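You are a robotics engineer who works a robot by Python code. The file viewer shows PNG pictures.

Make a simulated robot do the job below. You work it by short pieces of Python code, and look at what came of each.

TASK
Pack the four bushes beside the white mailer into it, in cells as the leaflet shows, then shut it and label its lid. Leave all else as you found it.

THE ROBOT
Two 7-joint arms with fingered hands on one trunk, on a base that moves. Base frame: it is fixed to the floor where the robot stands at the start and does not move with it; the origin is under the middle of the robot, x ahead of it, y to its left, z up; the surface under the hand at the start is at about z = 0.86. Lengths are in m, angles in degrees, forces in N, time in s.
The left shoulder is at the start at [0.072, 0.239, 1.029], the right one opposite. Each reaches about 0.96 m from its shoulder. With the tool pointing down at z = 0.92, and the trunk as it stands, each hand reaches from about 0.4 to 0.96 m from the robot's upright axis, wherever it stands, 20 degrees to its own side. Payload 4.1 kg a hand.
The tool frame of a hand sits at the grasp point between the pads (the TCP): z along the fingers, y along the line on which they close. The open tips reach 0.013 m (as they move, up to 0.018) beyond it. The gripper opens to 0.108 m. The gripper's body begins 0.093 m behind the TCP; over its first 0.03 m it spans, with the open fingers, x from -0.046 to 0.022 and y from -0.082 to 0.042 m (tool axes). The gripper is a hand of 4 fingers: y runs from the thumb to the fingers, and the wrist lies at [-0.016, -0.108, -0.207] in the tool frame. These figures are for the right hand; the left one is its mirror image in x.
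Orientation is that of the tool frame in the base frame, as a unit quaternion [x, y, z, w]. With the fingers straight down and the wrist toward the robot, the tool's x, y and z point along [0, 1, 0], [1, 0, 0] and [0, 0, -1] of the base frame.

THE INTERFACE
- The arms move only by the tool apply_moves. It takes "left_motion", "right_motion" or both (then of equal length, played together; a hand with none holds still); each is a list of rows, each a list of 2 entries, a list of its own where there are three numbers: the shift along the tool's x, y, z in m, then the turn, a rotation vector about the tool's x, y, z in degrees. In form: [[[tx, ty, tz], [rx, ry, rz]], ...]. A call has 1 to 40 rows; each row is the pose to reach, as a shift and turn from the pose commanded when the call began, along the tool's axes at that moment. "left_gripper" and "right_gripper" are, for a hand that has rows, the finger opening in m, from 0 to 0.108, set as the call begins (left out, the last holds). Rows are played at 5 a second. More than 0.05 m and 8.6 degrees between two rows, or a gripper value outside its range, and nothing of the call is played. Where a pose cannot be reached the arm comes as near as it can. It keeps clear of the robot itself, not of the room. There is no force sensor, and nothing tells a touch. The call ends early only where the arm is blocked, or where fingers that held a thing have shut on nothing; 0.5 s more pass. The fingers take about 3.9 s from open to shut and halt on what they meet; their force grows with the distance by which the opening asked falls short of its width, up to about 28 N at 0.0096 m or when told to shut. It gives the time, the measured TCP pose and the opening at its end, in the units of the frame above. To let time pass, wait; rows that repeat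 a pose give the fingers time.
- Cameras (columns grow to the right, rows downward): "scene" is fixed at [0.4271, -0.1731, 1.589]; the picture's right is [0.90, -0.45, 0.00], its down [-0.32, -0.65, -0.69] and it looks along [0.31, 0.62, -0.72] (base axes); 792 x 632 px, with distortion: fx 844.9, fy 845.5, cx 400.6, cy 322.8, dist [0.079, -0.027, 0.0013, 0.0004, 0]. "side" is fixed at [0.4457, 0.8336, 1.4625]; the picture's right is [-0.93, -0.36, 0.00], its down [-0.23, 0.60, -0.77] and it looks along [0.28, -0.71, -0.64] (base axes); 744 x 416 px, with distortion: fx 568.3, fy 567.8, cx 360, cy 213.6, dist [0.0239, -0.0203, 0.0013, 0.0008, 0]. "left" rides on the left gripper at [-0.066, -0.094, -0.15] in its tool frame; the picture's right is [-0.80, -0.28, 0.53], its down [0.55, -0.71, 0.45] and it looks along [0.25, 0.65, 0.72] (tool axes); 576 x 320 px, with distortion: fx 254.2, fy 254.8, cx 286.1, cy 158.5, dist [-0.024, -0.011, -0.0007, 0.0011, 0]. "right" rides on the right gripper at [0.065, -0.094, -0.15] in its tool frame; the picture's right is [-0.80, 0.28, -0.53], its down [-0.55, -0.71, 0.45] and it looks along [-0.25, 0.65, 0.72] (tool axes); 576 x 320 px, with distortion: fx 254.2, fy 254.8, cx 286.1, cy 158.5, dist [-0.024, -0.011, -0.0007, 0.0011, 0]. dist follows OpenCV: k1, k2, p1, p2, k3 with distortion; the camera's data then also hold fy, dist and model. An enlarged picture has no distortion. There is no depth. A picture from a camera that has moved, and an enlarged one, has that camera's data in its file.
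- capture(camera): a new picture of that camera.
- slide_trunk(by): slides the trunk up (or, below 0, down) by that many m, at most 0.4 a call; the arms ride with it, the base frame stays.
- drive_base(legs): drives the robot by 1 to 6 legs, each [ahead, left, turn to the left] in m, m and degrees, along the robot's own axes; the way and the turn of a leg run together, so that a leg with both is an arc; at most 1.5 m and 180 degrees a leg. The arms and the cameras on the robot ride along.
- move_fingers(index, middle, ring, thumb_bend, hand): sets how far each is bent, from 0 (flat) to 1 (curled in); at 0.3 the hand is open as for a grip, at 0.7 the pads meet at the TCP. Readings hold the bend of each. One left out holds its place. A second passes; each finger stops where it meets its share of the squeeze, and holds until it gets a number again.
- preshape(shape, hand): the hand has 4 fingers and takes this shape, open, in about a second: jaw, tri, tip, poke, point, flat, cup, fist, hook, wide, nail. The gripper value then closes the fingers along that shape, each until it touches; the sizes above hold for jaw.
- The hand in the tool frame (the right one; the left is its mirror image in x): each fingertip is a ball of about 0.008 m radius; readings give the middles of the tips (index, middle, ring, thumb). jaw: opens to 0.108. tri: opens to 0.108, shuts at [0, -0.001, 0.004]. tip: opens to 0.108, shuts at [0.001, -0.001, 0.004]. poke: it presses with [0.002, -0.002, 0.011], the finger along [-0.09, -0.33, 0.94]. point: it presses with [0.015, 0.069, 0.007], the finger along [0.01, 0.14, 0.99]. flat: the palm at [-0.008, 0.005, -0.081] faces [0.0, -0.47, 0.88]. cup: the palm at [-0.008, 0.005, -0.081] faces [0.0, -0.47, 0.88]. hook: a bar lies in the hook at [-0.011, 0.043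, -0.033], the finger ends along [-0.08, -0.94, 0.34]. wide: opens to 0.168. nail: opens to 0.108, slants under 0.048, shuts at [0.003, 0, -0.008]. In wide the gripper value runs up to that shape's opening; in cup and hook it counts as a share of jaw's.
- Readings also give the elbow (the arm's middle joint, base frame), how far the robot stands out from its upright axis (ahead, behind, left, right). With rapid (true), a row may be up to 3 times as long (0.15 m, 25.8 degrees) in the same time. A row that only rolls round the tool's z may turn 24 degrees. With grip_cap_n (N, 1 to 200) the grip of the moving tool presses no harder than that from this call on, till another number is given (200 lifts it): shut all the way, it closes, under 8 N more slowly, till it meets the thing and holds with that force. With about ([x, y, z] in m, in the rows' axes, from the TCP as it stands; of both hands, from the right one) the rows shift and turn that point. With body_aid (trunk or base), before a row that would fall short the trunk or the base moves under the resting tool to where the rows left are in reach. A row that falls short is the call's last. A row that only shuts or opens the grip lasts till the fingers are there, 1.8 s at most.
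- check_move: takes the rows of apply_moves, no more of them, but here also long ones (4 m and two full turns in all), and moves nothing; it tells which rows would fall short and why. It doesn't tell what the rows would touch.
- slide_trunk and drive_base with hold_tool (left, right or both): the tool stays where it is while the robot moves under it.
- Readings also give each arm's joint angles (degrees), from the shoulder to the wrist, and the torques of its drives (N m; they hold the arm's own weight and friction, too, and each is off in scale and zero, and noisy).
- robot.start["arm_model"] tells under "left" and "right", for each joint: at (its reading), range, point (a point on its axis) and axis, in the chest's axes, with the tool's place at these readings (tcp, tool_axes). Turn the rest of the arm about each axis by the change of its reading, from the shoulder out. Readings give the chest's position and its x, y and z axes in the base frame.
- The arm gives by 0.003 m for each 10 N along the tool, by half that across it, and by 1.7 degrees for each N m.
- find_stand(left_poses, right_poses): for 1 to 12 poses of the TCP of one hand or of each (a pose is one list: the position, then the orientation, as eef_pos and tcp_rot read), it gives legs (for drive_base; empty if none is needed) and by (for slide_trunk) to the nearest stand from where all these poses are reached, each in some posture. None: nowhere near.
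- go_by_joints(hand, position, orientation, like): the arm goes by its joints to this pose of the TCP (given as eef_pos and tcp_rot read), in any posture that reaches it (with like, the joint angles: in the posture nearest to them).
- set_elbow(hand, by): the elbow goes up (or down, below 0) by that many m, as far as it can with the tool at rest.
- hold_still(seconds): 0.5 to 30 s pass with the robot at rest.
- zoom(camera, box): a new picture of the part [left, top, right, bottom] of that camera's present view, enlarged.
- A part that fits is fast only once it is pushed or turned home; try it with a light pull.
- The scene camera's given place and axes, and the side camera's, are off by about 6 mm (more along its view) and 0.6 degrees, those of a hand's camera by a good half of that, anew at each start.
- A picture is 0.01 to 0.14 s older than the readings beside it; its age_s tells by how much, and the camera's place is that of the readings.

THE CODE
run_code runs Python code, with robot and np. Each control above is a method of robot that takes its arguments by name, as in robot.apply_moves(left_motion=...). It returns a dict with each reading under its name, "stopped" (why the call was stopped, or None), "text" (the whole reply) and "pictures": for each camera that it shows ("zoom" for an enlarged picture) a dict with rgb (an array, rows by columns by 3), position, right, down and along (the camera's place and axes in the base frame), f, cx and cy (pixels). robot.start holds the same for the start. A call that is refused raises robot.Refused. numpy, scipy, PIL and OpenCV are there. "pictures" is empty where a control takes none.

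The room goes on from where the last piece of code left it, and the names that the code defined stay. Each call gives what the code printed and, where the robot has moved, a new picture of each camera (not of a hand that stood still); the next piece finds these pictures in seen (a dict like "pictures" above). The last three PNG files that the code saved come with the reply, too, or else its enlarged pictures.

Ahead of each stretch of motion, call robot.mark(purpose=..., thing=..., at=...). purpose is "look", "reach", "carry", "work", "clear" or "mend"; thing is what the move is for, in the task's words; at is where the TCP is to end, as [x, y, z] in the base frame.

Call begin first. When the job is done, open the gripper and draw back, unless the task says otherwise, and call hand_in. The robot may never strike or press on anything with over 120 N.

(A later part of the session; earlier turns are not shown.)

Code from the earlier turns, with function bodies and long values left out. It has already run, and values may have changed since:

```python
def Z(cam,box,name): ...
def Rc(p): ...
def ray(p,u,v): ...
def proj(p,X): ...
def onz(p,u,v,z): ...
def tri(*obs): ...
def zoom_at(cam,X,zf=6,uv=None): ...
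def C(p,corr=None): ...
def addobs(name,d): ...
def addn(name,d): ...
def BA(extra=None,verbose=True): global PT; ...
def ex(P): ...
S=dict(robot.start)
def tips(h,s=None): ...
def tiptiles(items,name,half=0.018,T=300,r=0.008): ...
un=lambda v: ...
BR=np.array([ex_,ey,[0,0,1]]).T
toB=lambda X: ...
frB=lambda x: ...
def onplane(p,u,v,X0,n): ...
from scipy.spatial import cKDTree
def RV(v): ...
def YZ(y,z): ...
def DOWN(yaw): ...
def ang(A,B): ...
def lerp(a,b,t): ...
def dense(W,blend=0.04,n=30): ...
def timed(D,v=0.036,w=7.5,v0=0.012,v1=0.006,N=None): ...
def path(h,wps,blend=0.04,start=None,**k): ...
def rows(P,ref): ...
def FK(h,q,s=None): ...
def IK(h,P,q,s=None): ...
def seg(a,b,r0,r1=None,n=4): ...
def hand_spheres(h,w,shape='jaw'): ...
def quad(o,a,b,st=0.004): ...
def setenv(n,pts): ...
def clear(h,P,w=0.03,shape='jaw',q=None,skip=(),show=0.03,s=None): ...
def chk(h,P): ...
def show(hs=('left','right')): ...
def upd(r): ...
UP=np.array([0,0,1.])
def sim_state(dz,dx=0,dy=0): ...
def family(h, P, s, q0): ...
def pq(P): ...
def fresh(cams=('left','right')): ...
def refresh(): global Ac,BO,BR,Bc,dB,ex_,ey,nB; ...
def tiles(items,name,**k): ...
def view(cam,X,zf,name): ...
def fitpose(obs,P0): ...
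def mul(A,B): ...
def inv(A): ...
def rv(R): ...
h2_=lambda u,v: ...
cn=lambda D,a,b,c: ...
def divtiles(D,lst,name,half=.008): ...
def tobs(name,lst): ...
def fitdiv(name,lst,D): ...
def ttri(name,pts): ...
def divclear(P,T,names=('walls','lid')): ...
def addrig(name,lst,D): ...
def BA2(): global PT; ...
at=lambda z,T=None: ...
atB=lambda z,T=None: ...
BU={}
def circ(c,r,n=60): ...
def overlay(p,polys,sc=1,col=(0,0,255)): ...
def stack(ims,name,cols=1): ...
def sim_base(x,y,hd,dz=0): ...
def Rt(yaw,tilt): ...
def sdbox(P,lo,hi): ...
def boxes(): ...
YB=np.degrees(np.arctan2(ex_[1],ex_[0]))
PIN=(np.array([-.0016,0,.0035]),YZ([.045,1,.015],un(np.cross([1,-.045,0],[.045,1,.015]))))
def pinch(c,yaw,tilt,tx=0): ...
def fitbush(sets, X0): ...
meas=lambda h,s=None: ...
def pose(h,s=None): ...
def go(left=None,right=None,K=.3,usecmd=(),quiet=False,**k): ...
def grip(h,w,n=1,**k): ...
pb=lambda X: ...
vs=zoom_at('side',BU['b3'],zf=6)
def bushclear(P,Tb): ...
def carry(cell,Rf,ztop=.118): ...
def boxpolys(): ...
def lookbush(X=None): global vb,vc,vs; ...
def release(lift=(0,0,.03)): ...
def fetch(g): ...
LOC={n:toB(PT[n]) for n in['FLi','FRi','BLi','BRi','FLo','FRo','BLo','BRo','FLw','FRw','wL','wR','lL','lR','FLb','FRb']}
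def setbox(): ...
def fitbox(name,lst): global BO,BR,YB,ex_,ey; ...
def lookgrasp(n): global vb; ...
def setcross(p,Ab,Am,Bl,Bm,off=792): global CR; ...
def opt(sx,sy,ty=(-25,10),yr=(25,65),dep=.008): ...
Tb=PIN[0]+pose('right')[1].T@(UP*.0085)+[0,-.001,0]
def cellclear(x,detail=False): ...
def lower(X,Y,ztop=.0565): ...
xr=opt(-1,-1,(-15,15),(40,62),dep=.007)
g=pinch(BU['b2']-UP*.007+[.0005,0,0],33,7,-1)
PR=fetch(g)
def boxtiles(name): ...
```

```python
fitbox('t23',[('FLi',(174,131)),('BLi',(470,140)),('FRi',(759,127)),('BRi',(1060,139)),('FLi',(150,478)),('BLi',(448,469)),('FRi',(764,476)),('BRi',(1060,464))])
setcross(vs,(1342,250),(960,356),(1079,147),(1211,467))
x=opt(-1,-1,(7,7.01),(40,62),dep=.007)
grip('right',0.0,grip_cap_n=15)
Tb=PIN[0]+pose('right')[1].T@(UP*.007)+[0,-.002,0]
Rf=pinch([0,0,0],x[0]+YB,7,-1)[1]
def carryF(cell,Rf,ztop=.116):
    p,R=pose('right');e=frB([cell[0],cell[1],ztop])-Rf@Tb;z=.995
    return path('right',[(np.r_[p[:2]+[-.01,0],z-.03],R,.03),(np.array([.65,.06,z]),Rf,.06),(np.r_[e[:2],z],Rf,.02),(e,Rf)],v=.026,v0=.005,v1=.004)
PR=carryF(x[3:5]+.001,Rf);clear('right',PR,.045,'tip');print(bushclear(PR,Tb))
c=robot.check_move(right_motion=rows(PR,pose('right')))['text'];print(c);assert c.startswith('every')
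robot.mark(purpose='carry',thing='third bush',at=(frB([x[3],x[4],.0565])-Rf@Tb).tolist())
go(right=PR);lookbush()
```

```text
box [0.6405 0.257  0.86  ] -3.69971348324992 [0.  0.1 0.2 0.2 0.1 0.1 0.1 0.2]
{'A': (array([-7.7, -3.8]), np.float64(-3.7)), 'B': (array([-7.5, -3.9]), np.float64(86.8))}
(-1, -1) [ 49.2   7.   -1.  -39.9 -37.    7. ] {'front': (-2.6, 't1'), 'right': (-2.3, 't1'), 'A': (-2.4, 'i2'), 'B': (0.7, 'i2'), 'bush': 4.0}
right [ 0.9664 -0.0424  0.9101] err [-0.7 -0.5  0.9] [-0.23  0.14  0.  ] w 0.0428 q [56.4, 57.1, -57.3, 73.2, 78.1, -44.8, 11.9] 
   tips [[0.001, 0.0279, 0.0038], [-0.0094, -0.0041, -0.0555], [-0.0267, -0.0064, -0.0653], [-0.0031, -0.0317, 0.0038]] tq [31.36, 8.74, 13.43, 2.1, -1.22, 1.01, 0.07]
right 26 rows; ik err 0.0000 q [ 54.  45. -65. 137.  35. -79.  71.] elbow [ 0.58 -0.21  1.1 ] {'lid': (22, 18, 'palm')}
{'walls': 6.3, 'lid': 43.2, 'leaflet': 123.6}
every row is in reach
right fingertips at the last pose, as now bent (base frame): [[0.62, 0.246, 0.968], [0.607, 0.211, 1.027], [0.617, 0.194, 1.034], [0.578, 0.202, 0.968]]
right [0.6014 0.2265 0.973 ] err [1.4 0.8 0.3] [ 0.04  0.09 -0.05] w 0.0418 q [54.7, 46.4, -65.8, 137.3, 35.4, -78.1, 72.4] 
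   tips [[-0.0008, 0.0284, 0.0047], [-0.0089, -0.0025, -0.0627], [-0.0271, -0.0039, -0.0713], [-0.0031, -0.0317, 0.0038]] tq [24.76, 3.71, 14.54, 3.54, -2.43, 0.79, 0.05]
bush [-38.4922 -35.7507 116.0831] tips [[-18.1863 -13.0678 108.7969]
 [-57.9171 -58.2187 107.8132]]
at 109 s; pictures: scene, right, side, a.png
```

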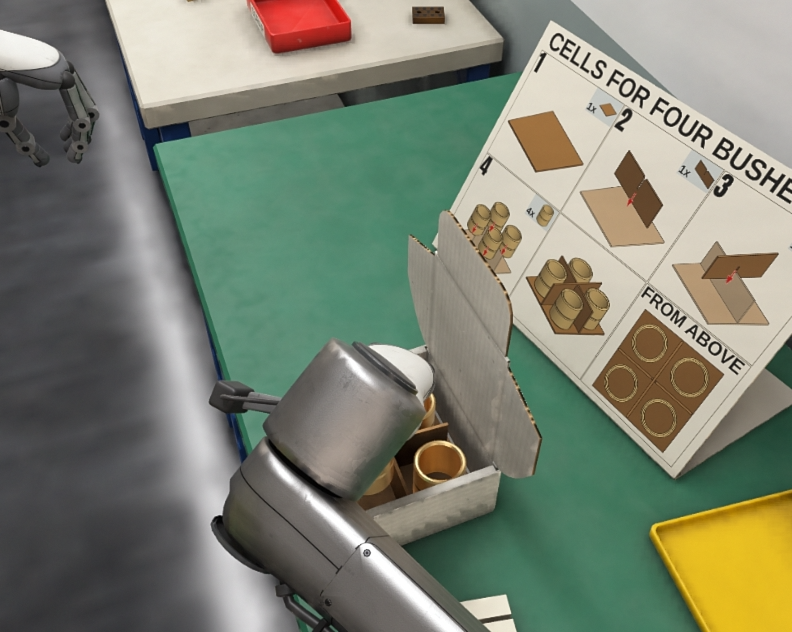

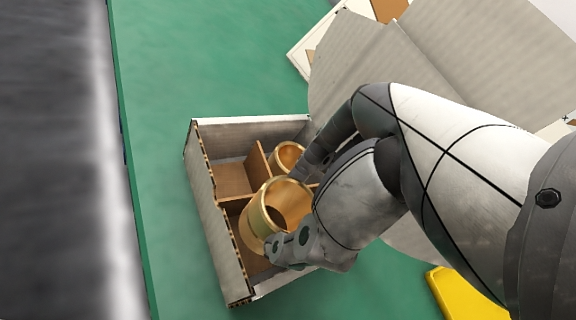

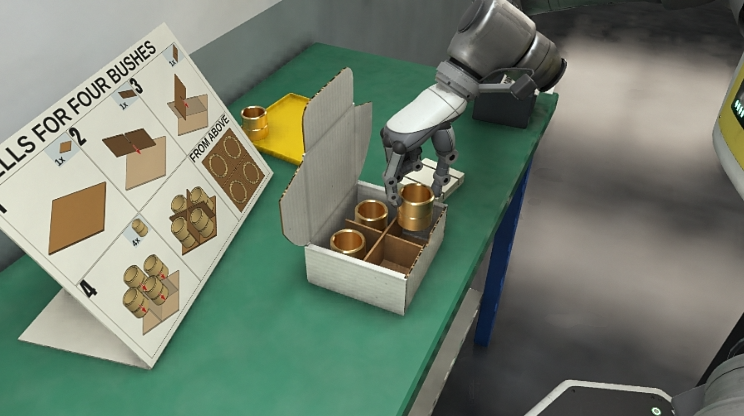

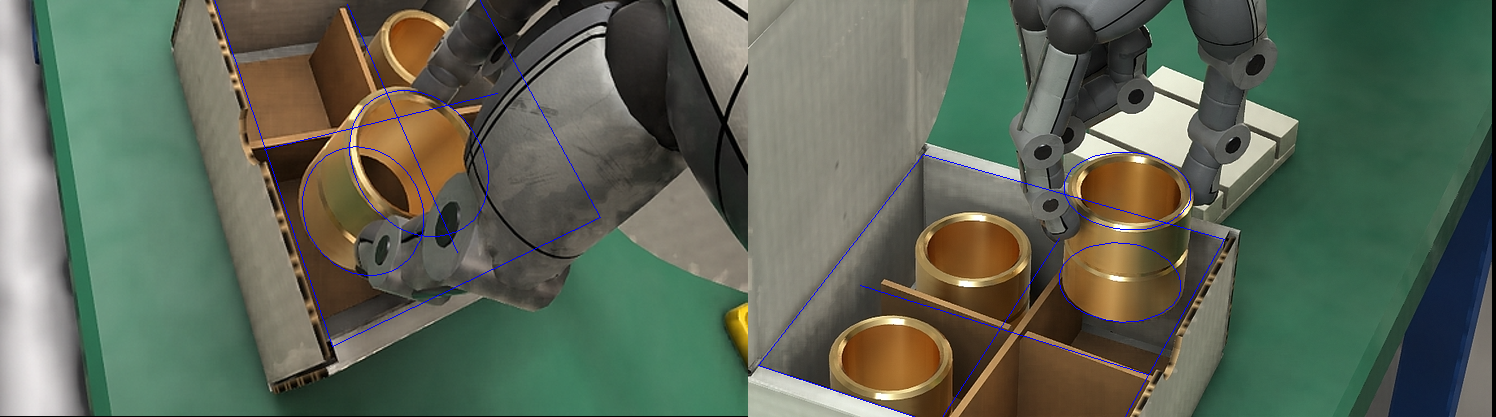

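```python
p,R=pose('right');w=lambda X,Y,z:(frB([X,Y,z])-R@Tb,R)
go(right=path('right',[w(-.0395,-.037,.103),w(-.0305,-.033,.082),w(-.034,-.036,.066),w(-.034,-.036,.057)],v=.007,v0=.005,v1=.003,blend=.005))
lookbush()
```

```text
right [0.6028 0.2268 0.9146] err [-2.1  1.4  0.9] [-0.08  0.11 -0.14] w 0.0418 q [48.7, 44.5, -69.2, 132.5, 27.7, -73.6, 70.0] 
   tips [[-0.0007, 0.0279, 0.0049], [-0.0089, -0.0025, -0.0627], [-0.0271, -0.0039, -0.0713], [-0.0031, -0.0317, 0.0038]] tq [23.16, 3.59, 11.67, 4.13, -1.65, 0.3, -0.09]
bush [-34.6569 -35.6172  57.2645] tips [[-14.7704 -13.2245  49.7577]
 [-54.1023 -58.0752  49.0158]]
at 112 s; pictures: scene, right, side, a.png
```

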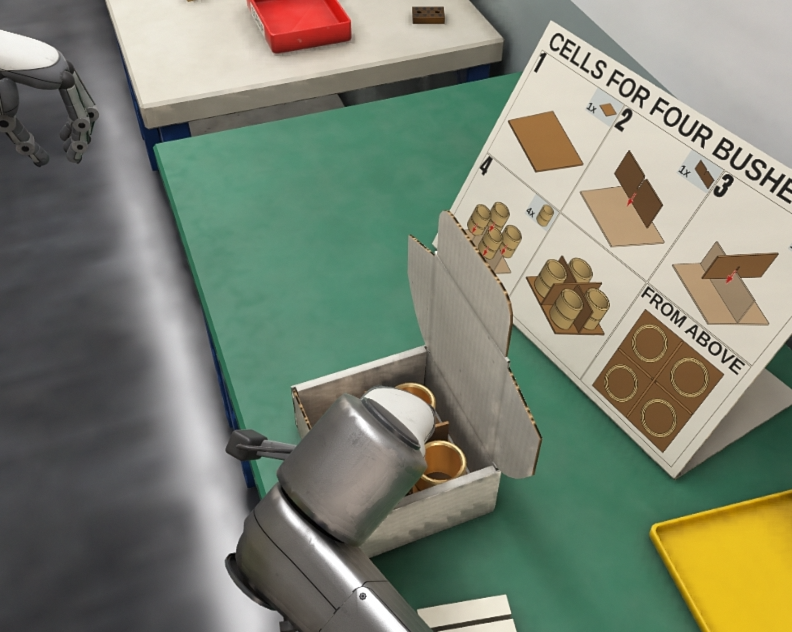

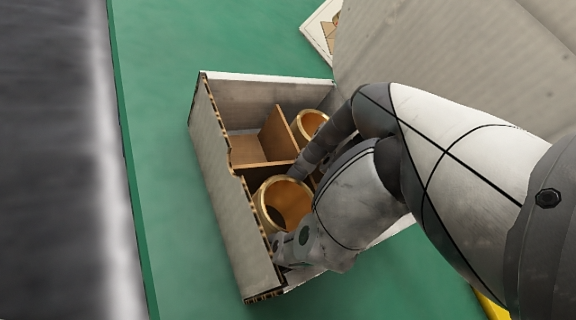

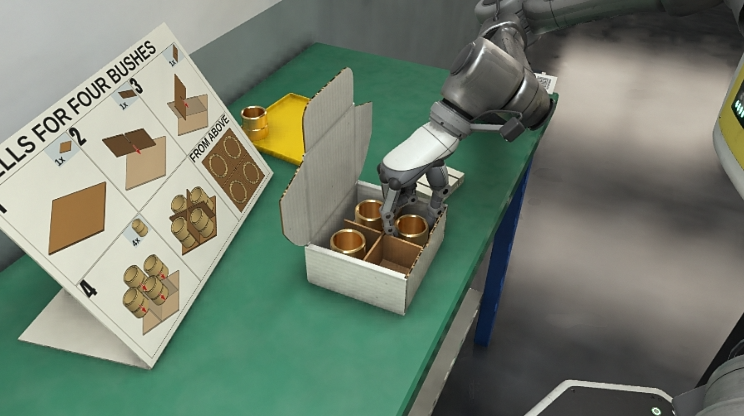

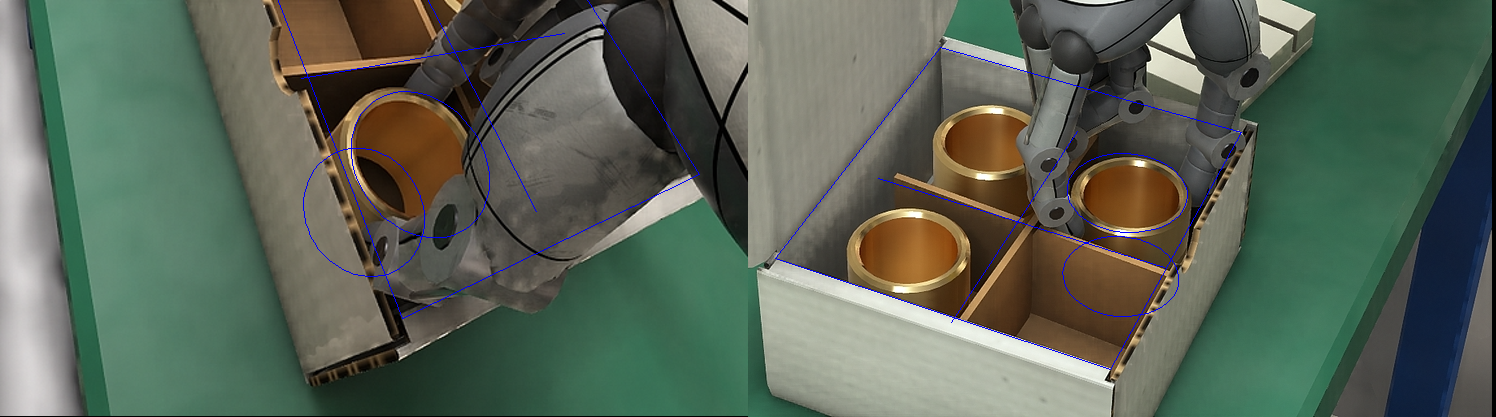

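```python
robot.mark(purpose='clear',thing='third bush',at=(pose('right')[0]+UP*.035).tolist())
p,R=pose('right')
go(right=[(p+BR@[.002,.001,0],R)],rg=.051,K=0)
go(right=path('right',[(p+BR@[.003,.002,.033],R)],v=.012,v0=.004,v1=.012),quiet=True)
g=pinch(BU['b1']-UP*.007+[.0005,0,0],42,7,-1)
p,R=pose('right')
PR=path('right',[(np.r_[p[:2],.97],R,.015),(np.array([.65,.06,.975]),R,.06),(np.r_[g[0][:2],.96],g[1],.03),g],v=.034,v0=.012,v1=.004);clear('right',PR,.062,'tip')
robot.mark(purpose='reach',thing='fourth bush',at=g[0].tolist())
go(right=PR,rg=.061)
boxtiles('t23');lookgrasp('b1')
```

```text
right [0.6058 0.2273 0.9129] err [-0.5  0.6 -1.1] [-0.17  0.13 -0.19] w 0.0455 q [48.6, 44.3, -69.3, 132.1, 27.5, -73.4, 69.9] 
   tips [[0.0003, 0.0314, 0.0051], [-0.0089, -0.0025, -0.0627], [-0.0271, -0.0039, -0.0713], [-0.0028, -0.0333, 0.0028]] tq [22.74, 4.19, 12.59, 4.16, -1.98, 0.41, -0.07]
right 21 rows; ik err 0.0000 q [ 63.  48. -60.  60.  88. -46.  -4.] elbow [ 0.6  -0.21  1.16] {'walls': (20, 0, 't2'), 'lid': (13, 3, 'palm')}
right [0.9857 0.0192 0.9114] err [ 3.2 -0.3  2.7] [-0.16  0.07  0.03] w 0.0623 q [63.1, 48.8, -59.7, 61.3, 88.0, -46.8, -3.7] 
   tips [[0.0001, 0.038, 0.005], [-0.0091, -0.004, -0.0519], [-0.0265, -0.0067, -0.0594], [-0.0043, -0.039, 0.0033]] tq [34.45, 7.65, 11.11, 1.79, -0.93, 0.89, 0.0]
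[[ -0.5  39.1   6.5]
 [ -2.3 -38.    7.3]]
at 119 s; pictures: scene, right, side, t23.png, a.png
```

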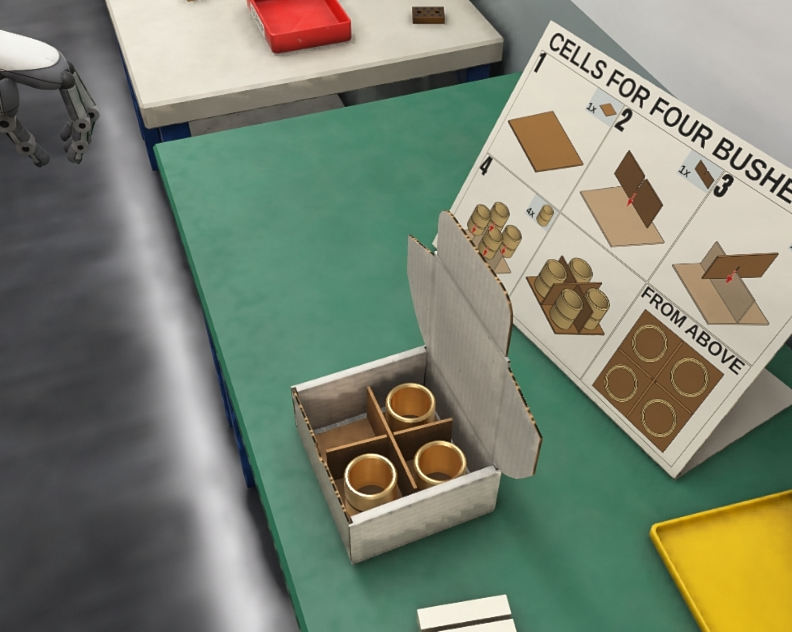

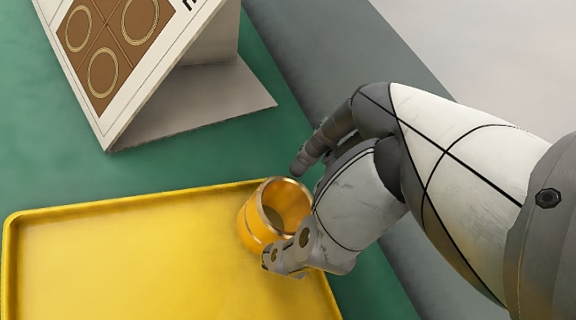

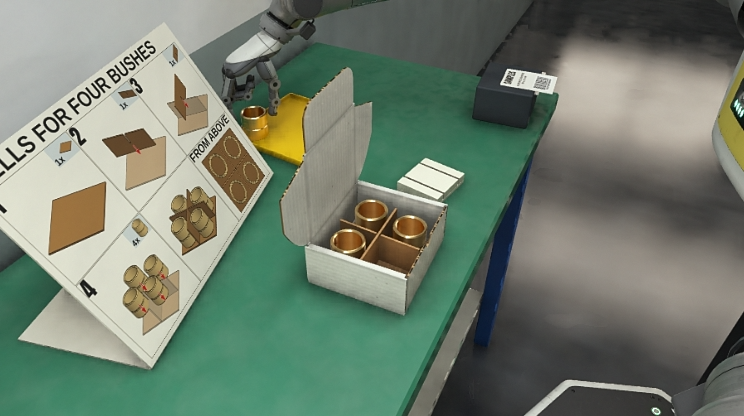

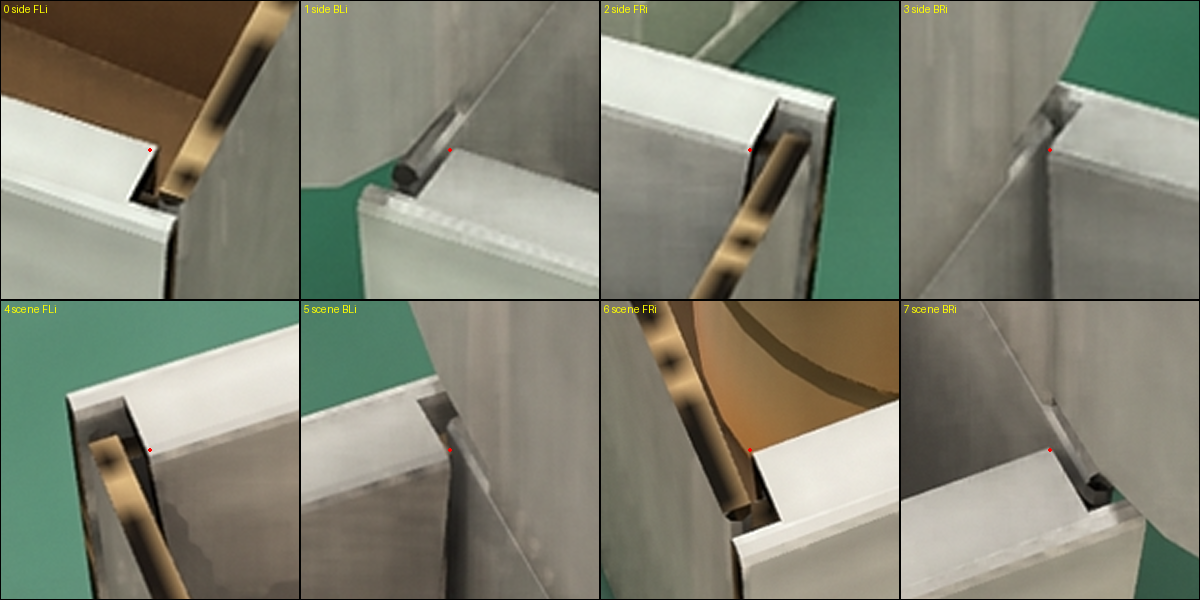

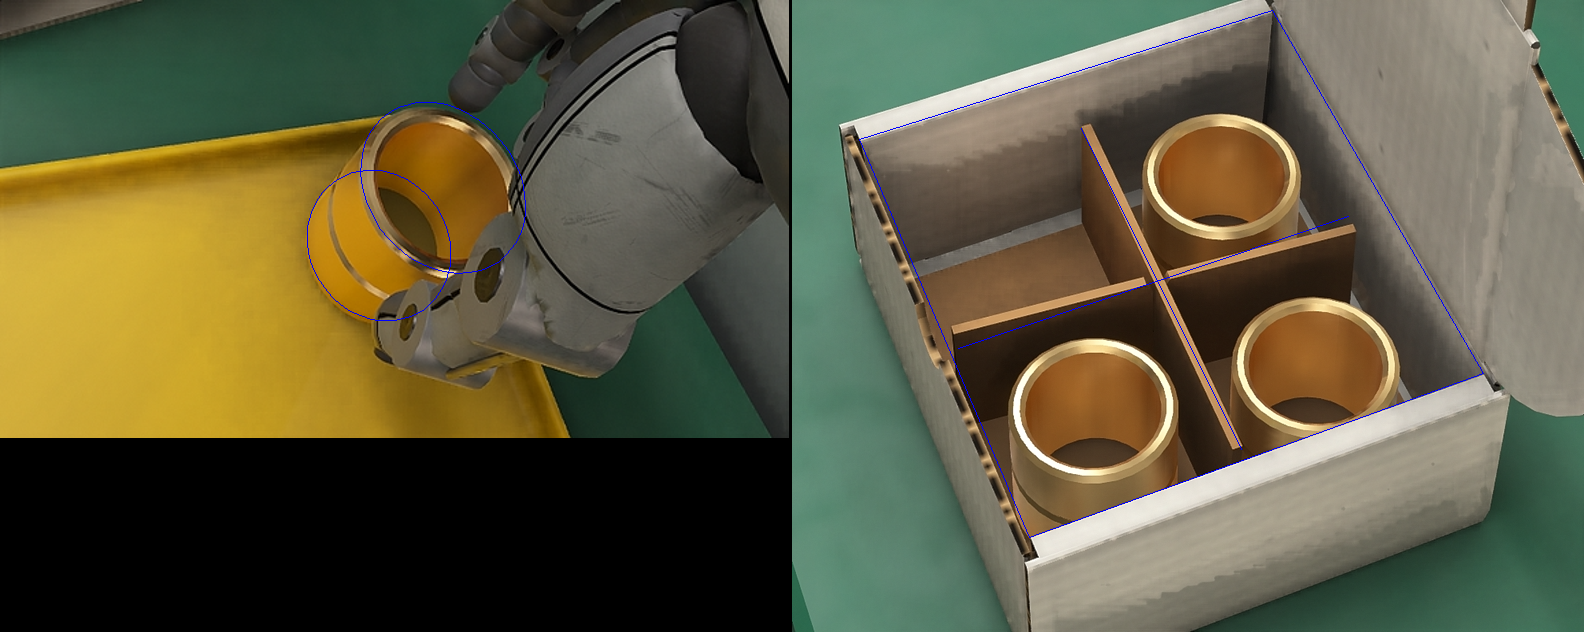

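```python
setcross(vs,(1354,228),(954,330),(1086,126),(1238,447))
x=opt(-1,1,(7,7.01),(35,55),dep=.007)
p,R=pose('right');go(right=[(p-R[:,1]*.001,R)],rg=0.0,grip_cap_n=15,K=0)
Tb=PIN[0]+pose('right')[1].T@(UP*.0065)+[0,-.002,0]
Rf=pinch([0,0,0],x[0]+YB+1,7,-1)[1]
PR=carryF(x[3:5]+[.001,0],Rf);clear('right',PR,.045,'tip');print(bushclear(PR,Tb))
c=robot.check_move(right_motion=rows(PR,pose('right')))['text'];assert c.startswith('every'),c
robot.mark(purpose='carry',thing='fourth bush',at=(frB([x[3],x[4],.0565])-Rf@Tb).tolist())
go(right=PR);lookbush()
```

```text
{'A': (array([-0.9,  1.6]), np.float64(-5.1)), 'B': (array([-0.3,  0.8]), np.float64(89.0))}
(-1, 1) [ 42.5   7.   -1.  -33.7  42.1   7. ] {'front': (0.4, 't1'), 'left': (0.2, 'i1'), 'A': (0.3, 't2'), 'B': (0.3, 'i2'), 'bush': 7.6}
right [0.984  0.0184 0.9102] err [ 1.3 -0.4  0.7] [-0.06  0.15  0.03] w 0.052 q [62.9, 49.0, -59.7, 61.7, 87.9, -46.7, -3.5] 
   tips [[-0.0004, 0.0319, 0.0048], [-0.0091, -0.004, -0.0519], [-0.0265, -0.0067, -0.0594], [-0.0034, -0.034, 0.0032]] tq [34.39, 7.68, 12.04, 1.77, -1.09, 1.15, 0.07]
right 29 rows; ik err 0.0000 q [ 63.  35. -70. 126.  34. -82.  81.] elbow [ 0.61 -0.13  1.11] {'lid': (15, 19, 'palm')}
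{'walls': 8.1, 'lid': 37.8, 'leaflet': 77.6}
right [0.6112 0.3043 0.9711] err [-0.2  1.1 -2.1] [-0.21 -0.33  0.29] w 0.0416 q [61.9, 34.8, -70.5, 127.1, 33.2, -82.4, 80.5] 
   tips [[0.0005, 0.0273, 0.0039], [-0.0095, -0.0032, -0.063], [-0.0273, -0.0046, -0.0713], [-0.0029, -0.0328, 0.0032]] tq [27.66, 3.07, 15.12, 3.2, -2.42, 0.61, 0.13]
bush [-32.8242  42.4612 115.364 ] tips [[-12.0386  63.2247 109.5253]
 [-55.2436  21.3258 108.1595]]
at 127 s; pictures: scene, right, side, a.png
```

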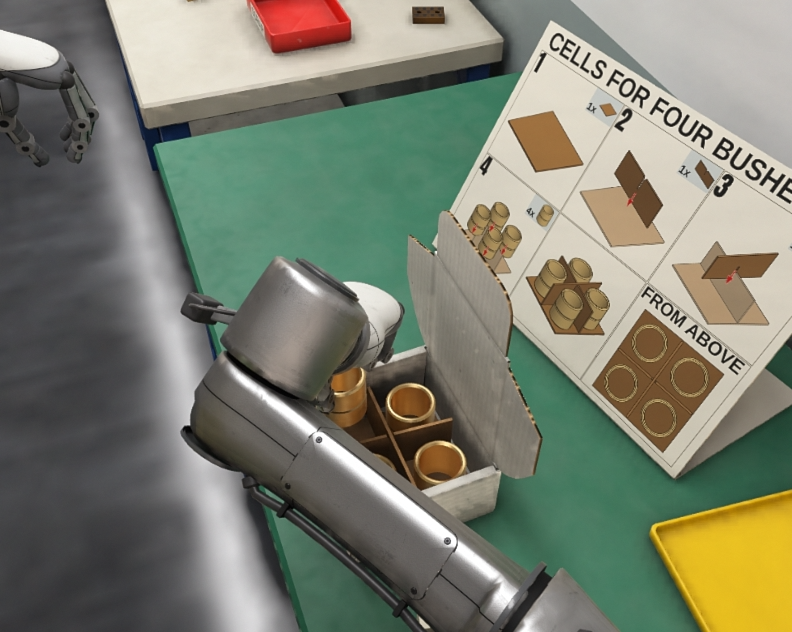

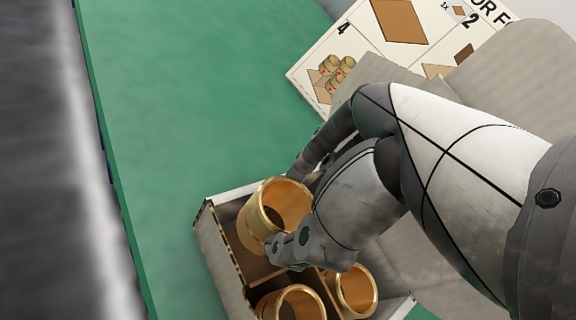

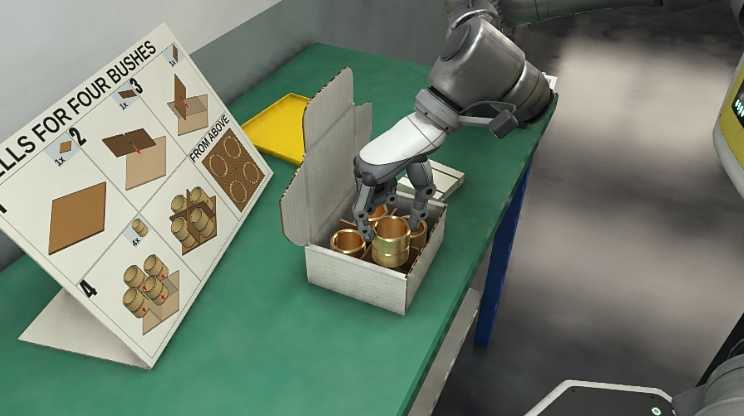

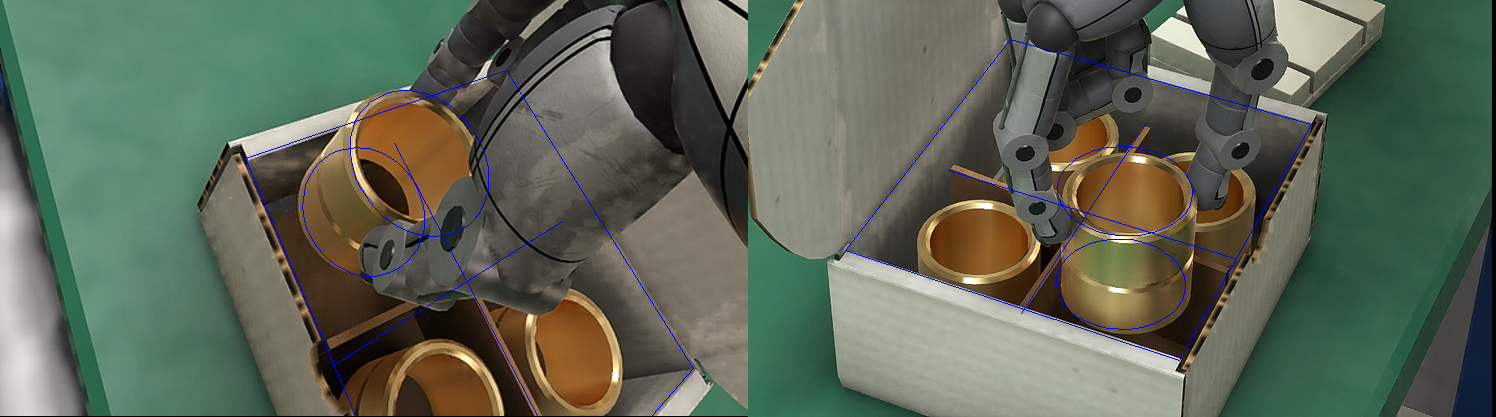

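```python
r=lower(-.0328,.0378,.0577)
assert not r['stopped']
robot.mark(purpose='clear',thing='fourth bush',at=(pose('right')[0]+UP*.04).tolist())
release((.001,0,.04))
view('side',frB([0,0,.05]),3.2,'a');view('right',frB([0,0,.05]),1.6,'b');
```

```text
right [0.6109 0.2992 0.9139] err [-0.2  0.3 -1. ] [-0.09 -0.13  0.21] w 0.0419 q [56.1, 34.0, -74.1, 123.7, 25.9, -78.1, 79.3] 
   tips [[0.0005, 0.0268, 0.0054], [-0.0095, -0.0032, -0.063], [-0.0273, -0.0046, -0.0713], [-0.0036, -0.0321, 0.0028]] tq [26.33, 1.67, 14.61, 4.33, -2.39, 0.71, 0.16]
right [0.6104 0.2994 0.9151] err [-0.6  0.4  0.5] [-0.07 -0.09  0.15] w 0.0526 q [56.0, 34.1, -74.0, 123.7, 25.9, -78.0, 79.3] 
   tips [[-0.0002, 0.0317, 0.0053], [-0.0095, -0.0032, -0.063], [-0.0273, -0.0046, -0.0713], [-0.004, -0.0376, 0.0023]] tq [24.87, 1.92, 12.65, 3.97, -1.74, 0.66, 0.03]
at 131 s; pictures: scene, right, side, a.png, b.png
```

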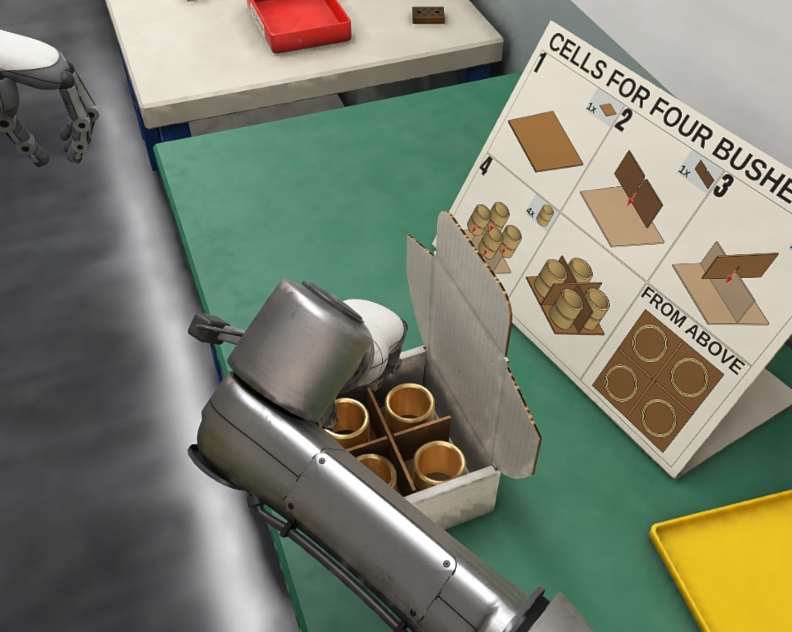

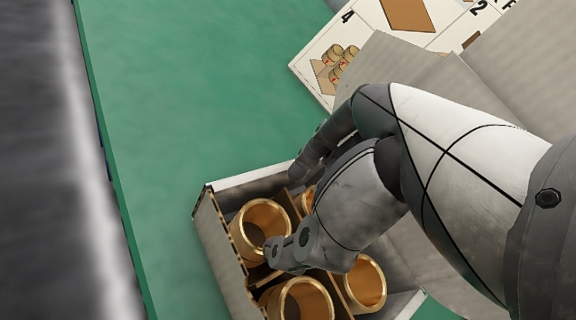

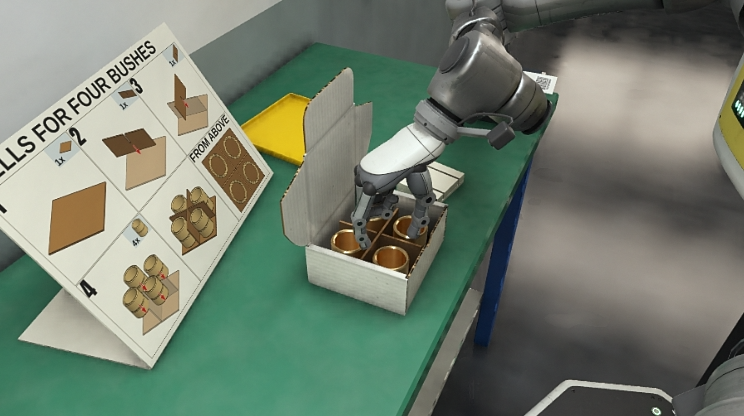

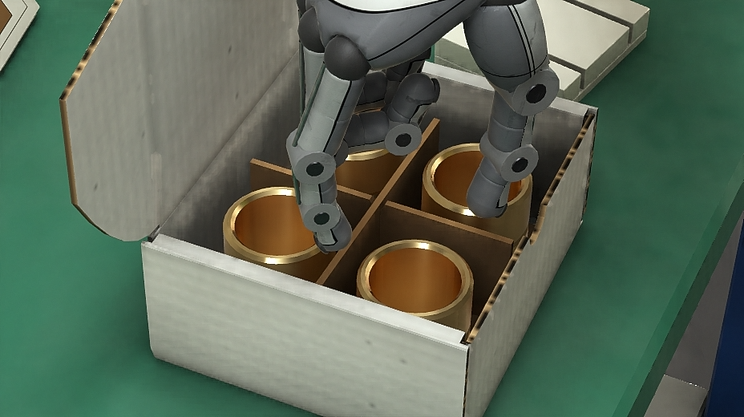

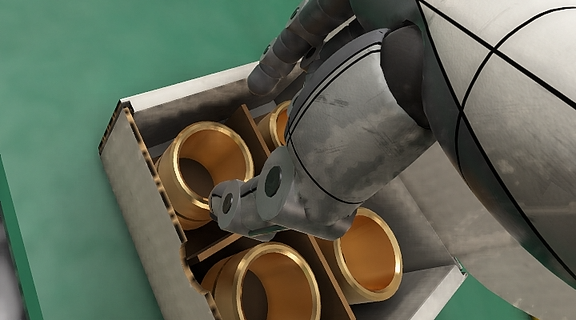

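```python
tiles([('side',n,frB(LOC[n])) for n in['FLi','BLi','FRi','wL']]+[('scene',n,frB(LOC[n])) for n in['BLi','BRi']]+[('side','Af',frB([-.066,0,.0562])),('scene','Ab',frB([.062,-.002,.0562])),('side','Ab',frB([.062,-.002,.0562])),('scene','Br',frB([-.002,-.064,.0562])),('side','Br',frB([-.002,-.064,.0562])),('side','FLw',frB(LOC['FLw']))],'t24',half=.012)
vs=view('side',frB([0,0,.05]),3.2,'a')
```

```text
at 131 s; pictures: t24.png, a.png
```

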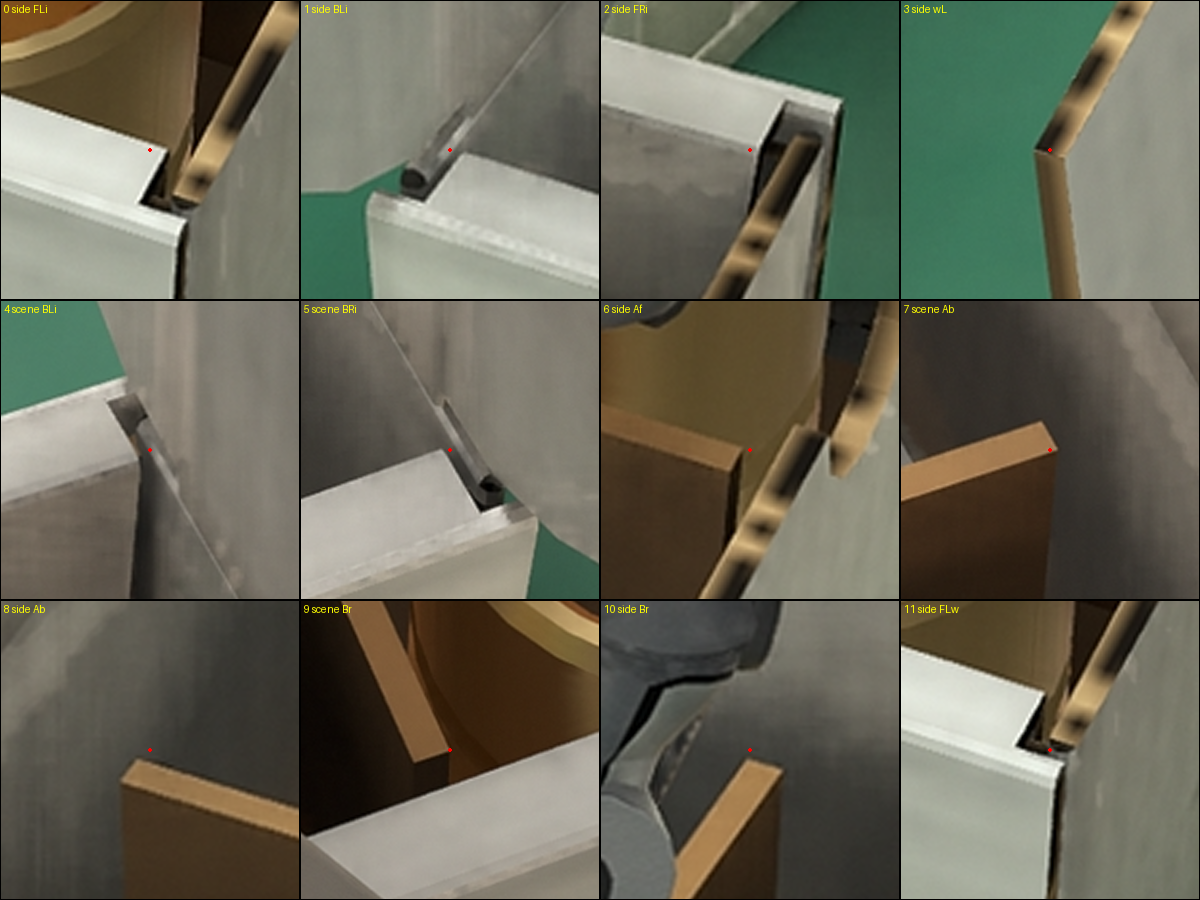

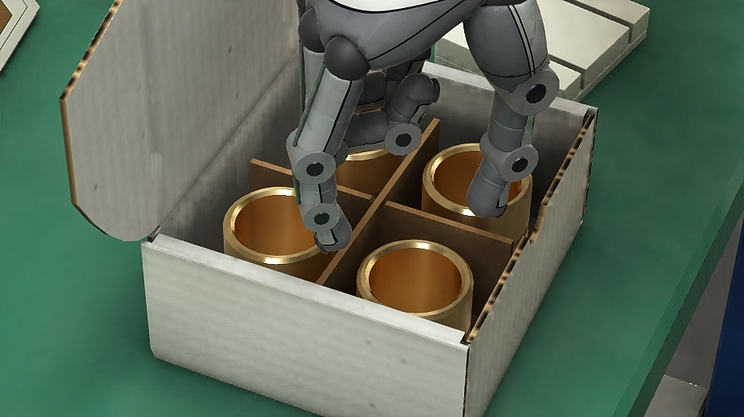

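```python
fitbox('t24',[('FLi',(166,149)),('BLi',(462,153)),('FRi',(759,147)),('wL',(1064,157)),('BLi',(138,455)),('BRi',(444,450))])
for n,q in dict(Af=(734,459),Ab=(1049,436),Ab2=(129,771),Br=(431,756),Br2=(767,765)).items():
    k,pp,u,v=tobs('t24',[(0,q)])[0];print(n,toB(onz(C(pp),u,v,.9162))*1000)
print('bush FL',toB(onz(C(vs),415,280,.9162))*1000,'FR',toB(onz(C(vs),477,180,.9162))*1000)
HX,HZ=.0715,.0705
def lidR(phi):return RV([0,-phi,0])      # lid frame: x = outer normal, y = Y, z = along the lid
def lidpt(phi,s,w,Y):return frB(np.array([HX,0,HZ])+lidR(phi)@[-w,Y,s])
WING=np.array([(0,.005),(.008,.006),(.02,.01),(.042,.033),(.06,.066),(.06,.113),(0,.136)])
FLAP=np.array([(.068,0),(.067,.04),(.062,.055),(.047,.066),(-.047,.066),(-.062,.055),(-.067,.04),(-.068,0)])
sd=lambda a:np.sin(np.radians(a));cd=lambda a:np.cos(np.radians(a))
def lidpolys(phi,aL,aR,gam):
    return [np.array([lidpt(phi,s,0,Y) for s,Y in[(0,.071),(.141,.071),(.141,-.071),(0,-.071),(0,.071)]])]+[np.array([lidpt(phi,s,r*sd(a),sg*(.071+r*cd(a))) for r,s in WING]) for sg,a in((1,aL),(-1,aR))]+[np.array([lidpt(phi,.141+t*cd(gam),t*sd(gam),Y) for Y,t in FLAP])]
def fill(P,st=.003):
    c=P.mean(0);out=[]
    for a,b in zip(P,np.roll(P,-1,0)):
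        for t in np.linspace(0,1,int(max(np.linalg.norm(a-c),np.linalg.norm(b-c))/st)+2):
            A,B=c+(a-c)*t,c+(b-c)*t;out.append(np.linspace(A,B,int(np.linalg.norm(A-B)/st)+2))
    return np.vstack(out)
def lidclear(h,P,w,shape,st):
    sp,lab=hand_spheres(h,w,shape);X=P[0]+sp[:,:3]@P[1].T;o={}
    for n,pl in zip(['lid','wL','wR','flap'],lidpolys(*st)):
        d=cKDTree(fill(pl)).query(X)[0]-sp[:,3]-.0015;j=d.argmin()
        if d[j]<.015:o[n]=(round(float(d[j])*1000,1),lab[j])
    return o
WC=.048;SW=.088
def wingpose(h,phi,al,r=.04,d=.0103,beta=30,back=0):
    sg=1 if h=='left' else -1
    th=lidpt(phi,SW,r*sd(al)-d*cd(al),sg*(.071+r*cd(al)+d*sd(al)))
    y=np.array([.776,-sg*.63,0]);z=np.array([-.63,-sg*.776,0]);z=z*cd(beta)-UP*sd(beta)
    R=BR@lidR(phi)@YZ(y,z)
    return th-R@[sg*.003,-(WC/2+.009),.003+back],R
for beta in(25,40):
  for h,sh in(('right','jaw'),('left','jaw')):
    a=wingpose(h,0,-15,beta=beta);p,R=pose(h);q=S[h+'_joint angles']
    W=[(p+UP*.035,R),(np.array([.64,.07,1.02]),lerp((p,R),a,.4)[1]),(a[0]+[0,-.05,0],a[1]),a] if h=='right' else [(a[0]+[0,.07,0],a[1]),a]
    q=clear(h,path(h,W),WC,sh,q=q,show=.05)
    for phi,al,b in[(0,0,beta),(0,50,beta),(0,93,beta),(0,115,beta),(30,93,beta-15),(55,93,beta-28)]:
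        P=wingpose(h,phi,al,beta=b);print('  ',phi,al,lidclear(h,P,WC,sh,(phi,al,al,0)),end=' ');q=clear(h,[P],WC,sh,q=q,skip=['lid'],show=.04)
```

```text
box [0.6397 0.2567 0.86  ] -3.4485781411523164 [0.  0.1 0.1 0.2 0.1 0.1]
Af [-64.3991   2.0824  56.2   ]
Ab [63.3069 -0.7115 56.2   ]
Ab2 [63.1753  1.0044 56.2   ]
Br [ -3.1083 -63.6412  56.2   ]
Br2 [ -3.4199 -62.5371  56.2   ]
bush FL [-34.9902  41.7949  56.2   ] FR [-36.0122 -29.5171  56.2   ]
right 16 rows; ik err 0.0000 q [ 45.  59. -43. 101. 119. -37.  25.] elbow [ 0.54 -0.3   1.12] {'walls': (29, 0, 'i2'), 'lid': (2, 6, 'm0')}
   0 0 {'wR': (1.0, 't2')} right 1 rows; ik err 0.0000 q [ 44.  60. -43. 104. 118. -35.  26.] elbow [ 0.53 -0.31  1.12] {}
   0 50 {'lid': (13.2, 'i2'), 'wR': (0.6, 't2')} right 1 rows; ik err 0.0000 q [ 44.  63. -47. 111. 114. -29.  32.] elbow [ 0.53 -0.33  1.13] {}
   0 93 {'lid': (-3.3, 'i2'), 'wR': (-0.2, 't2')} right 1 rows; ik err 0.0000 q [ 47.  62. -53. 115. 107. -24.  39.] elbow [ 0.54 -0.32  1.14] {}
   0 115 {'lid': (-3.3, 'i2'), 'wR': (-0.7, 't2')} right 1 rows; ik err 0.0000 q [ 49.  61. -56. 114. 104. -22.  42.] elbow [ 0.55 -0.31  1.14] {}
   30 93 {'lid': (-1.4, 'i2'), 'wR': (-0.1, 't2')} right 1 rows; ik err 0.0000 q [ 34.  59. -45. 121. 108. -16.  11.] elbow [ 0.5  -0.33  1.08] {}
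   55 93 {'lid': (-0.4, 'm2'), 'wR': (0.0, 't2')} right 1 rows; ik err 0.0000 q [ 21.  46. -28. 116. 118. -33. -25.] elbow [ 0.45 -0.3   0.99] {'walls': (10, 0, 't2'), 'disp': (-7, 0, 'forearm')}
left 17 rows; ik err 0.0064 q [  80.   14.   -6.    8.   91. -102.  -24.] elbow [0.5  0.45 1.2 ] {'lid': (12, 14, 't2')}
   0 0 {'wL': (1.0, 't2')} left 1 rows; ik err 0.0178 q [  83.   14.   -6.    2.   91. -103.  -29.] elbow [0.51 0.45 1.23] {}
   0 50 {'lid': (13.2, 'i2'), 'wL': (0.6, 't2')} left 1 rows; ik err 1.1476 q [  88.  147.  -15.    2.   65. -115. -126.] elbow [-0.17  0.57  1.38] {}
   0 93 {'lid': (-3.2, 'i2'), 'wL': (-0.2, 't2')} left 1 rows; ik err 1.1857 q [ -66.  -23. -147.    2. -164. -115.  172.] elbow [-0.11  0.08  1.08] {}
   0 115 {'lid': (-3.3, 'i2'), 'wL': (-0.7, 't2')} left 1 rows; ik err 1.1776 q [ -66.  -23. -147.    2. -164. -115.  172.] elbow [-0.11  0.08  1.08] {}
   30 93 {'lid': (-1.4, 'i2'), 'wL': (-0.1, 't2')} left 1 rows; ik err 1.1285 q [ -66.  -23. -147.    2. -164. -115.  172.] elbow [-0.11  0.08  1.08] {}
   55 93 {'lid': (-0.3, 'm2'), 'wL': (0.0, 't2')} left 1 rows; ik err 1.1082 q [ -66.  -23. -147.    2. -164. -115.  172.] elbow [-0.11  0.08  1.08] {'walls': (10, 0, 't2')}
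right 15 rows; ik err 0.0000 q [ 51.  62. -50. 108.  98. -37.  40.] elbow [ 0.55 -0.31  1.15] {'walls': (29, 0, 'i2'), 'lid': (4, 6, 'm0')}
   0 0 {'wR': (0.9, 't2')} right 1 rows; ik err 0.0000 q [ 50.  63. -50. 111.  97. -36.  41.] elbow [ 0.54 -0.31  1.16] {}
   0 50 {'lid': (11.6, 'i2'), 'wR': (0.4, 't2')} right 1 rows; ik err 0.0000 q [ 49.  65. -53. 118.  88. -32.  50.] elbow [ 0.54 -0.32  1.16] {}
   0 93 {'lid': (-4.8, 'i2'), 'wR': (-0.4, 't2')} right 1 rows; ik err 0.0000 q [ 50.  62. -55. 120.  80. -32.  59.] elbow [ 0.55 -0.31  1.15] {}
   0 115 {'lid': (-4.9, 'i2'), 'wR': (-0.8, 't2')} right 1 rows; ik err 0.0000 q [ 51.  60. -56. 119.  77. -33.  61.] elbow [ 0.55 -0.3   1.14] {}
   30 93 {'lid': (-3.3, 'i2'), 'wR': (-0.2, 't2')} right 1 rows; ik err 0.0000 q [ 34.  60. -53. 127.  44. -17.  62.] elbow [ 0.49 -0.33  1.08] {}
   55 93 {'lid': (-1.7, 'i2'), 'wR': (-0.1, 't2')} right 1 rows; ik err 0.0000 q [ 29.  59. -57. 124.  34.  -1.  47.] elbow [ 0.47 -0.34  1.05] {'walls': (10, 0, 't2')}
left 17 rows; ik err 0.0000 q [ 62.  21. -17.  56.  95. -94.  -5.] elbow [0.46 0.52 1.1 ] {'lid': (12, 14, 't2')}
   0 0 {'wL': (0.9, 't2')} left 1 rows; ik err 0.0000 q [ 60.  22. -17.  60.  95. -94.  -3.] elbow [0.45 0.53 1.09] {}
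   0 50 {'lid': (11.6, 'i2'), 'wL': (0.4, 't2')} left 1 rows; ik err 0.0000 q [ 54.  24. -16.  74.  96. -94.   4.] elbow [0.42 0.54 1.06] {}
   0 93 {'lid': (-4.8, 'i2'), 'wL': (-0.4, 't2')} left 1 rows; ik err 0.0000 q [ 51.  23. -17.  81.  95. -92.   9.] elbow [0.41 0.54 1.04] {}
   0 115 {'lid': (-4.9, 'i2'), 'wL': (-0.8, 't2')} left 1 rows; ik err 0.0000 q [ 51.  22. -17.  83.  94. -91.  10.] elbow [0.41 0.54 1.04] {}
   30 93 {'lid': (-3.2, 'i2'), 'wL': (-0.2, 't2')} left 1 rows; ik err 0.0000 q [ 37.  23.  -9.  94. 100. -85. -10.] elbow [0.34 0.55 0.97] {}
   55 93 {'lid': (-1.6, 'i2'), 'wL': (-0.1, 't2')} left 1 rows; ik err 0.0000 q [ 32.  20.  -5.  91. 107. -88. -33.] elbow [0.32 0.53 0.94] {'walls': (10, 0, 't2')}
at 131 s; pictures: none, as the robot has not moved
```

```python
WC=.055;BE=45
aR=wingpose('right',0,-12,beta=BE);aL=wingpose('left',0,-12,beta=BE)
p,R=pose('right');print('open hand here:',end=' ');clear('right',[(p,R)],.108,'jaw')
PR=path('right',[(np.array([.605,.22,1.0]),R,.03),(np.array([.63,.04,1.02]),lerp((p,R),aR,.3)[1],.05),(aR[0]+[0,-.10,0],aR[1],.04),aR],v=.034)
clear('right',PR,np.maximum(WC,.108-np.arange(len(PR))*.005),'jaw',show=.05)
PL=path('left',[(aL[0]+[0,.11,0],aL[1],.05),aL],N=len(PR));clear('left',PL,WC,'jaw',show=.05)
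def arc(h,a0,a1,n):return [wingpose(h,0,a0+(a1-a0)*t,beta=BE) for t in (1-np.cos(np.linspace(0,np.pi,n+1)[1:]))/2]
def swing(h,f0,f1,n,al=89.5):return [wingpose(h,f,al,beta=BE-.36*f) for f in f0+(f1-f0)*(1-np.cos(np.linspace(0,np.pi,n+1)[1:]))/2]
chk('right',PR+arc('right',-12,89,5)+swing('right',0,52,6));chk('left',PL+arc('left',-12,89,5)+swing('left',0,52,6))
print(max(ang(a[1],b[1]) for a,b in zip(PL,PL[1:])),max(np.linalg.norm(a[0]-b[0]) for a,b in zip(PL,PL[1:])))
```

```text
open hand here: right 1 rows; ik err 0.0000 q [ 60.  35. -71. 126.  31. -81.  80.] elbow [ 0.6  -0.13  1.1 ] {'walls': (11, 0, 't2'), 'lid': (25, 0, 'r1')}
right 17 rows; ik err 0.0034 q [ 54.  63. -55. 110.  92. -37.  44.] elbow [ 0.56 -0.31  1.17] {'walls': (18, 0, 't2'), 'lid': (11, 16, 't2')}
left 17 rows; ik err 0.0000 q [ 61.  21. -18.  62.  92. -93.  -4.] elbow [0.45 0.52 1.1 ] {'lid': (10, 14, 't2')}
every row is in reach
right fingertips at the last pose, as now bent (base frame): [[0.645, 0.22, 0.995], [0.631, 0.156, 1.009], [0.644, 0.14, 1.007], [0.613, 0.178, 0.954]]
every row is in reach
left fingertips at the last pose, as now bent (base frame): [[0.634, 0.302, 0.987], [0.652, 0.307, 0.981], [0.668, 0.315, 0.978], [0.628, 0.327, 0.965]]
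5.562222049840702 0.03670309987283653
at 131 s; pictures: scene, side
```

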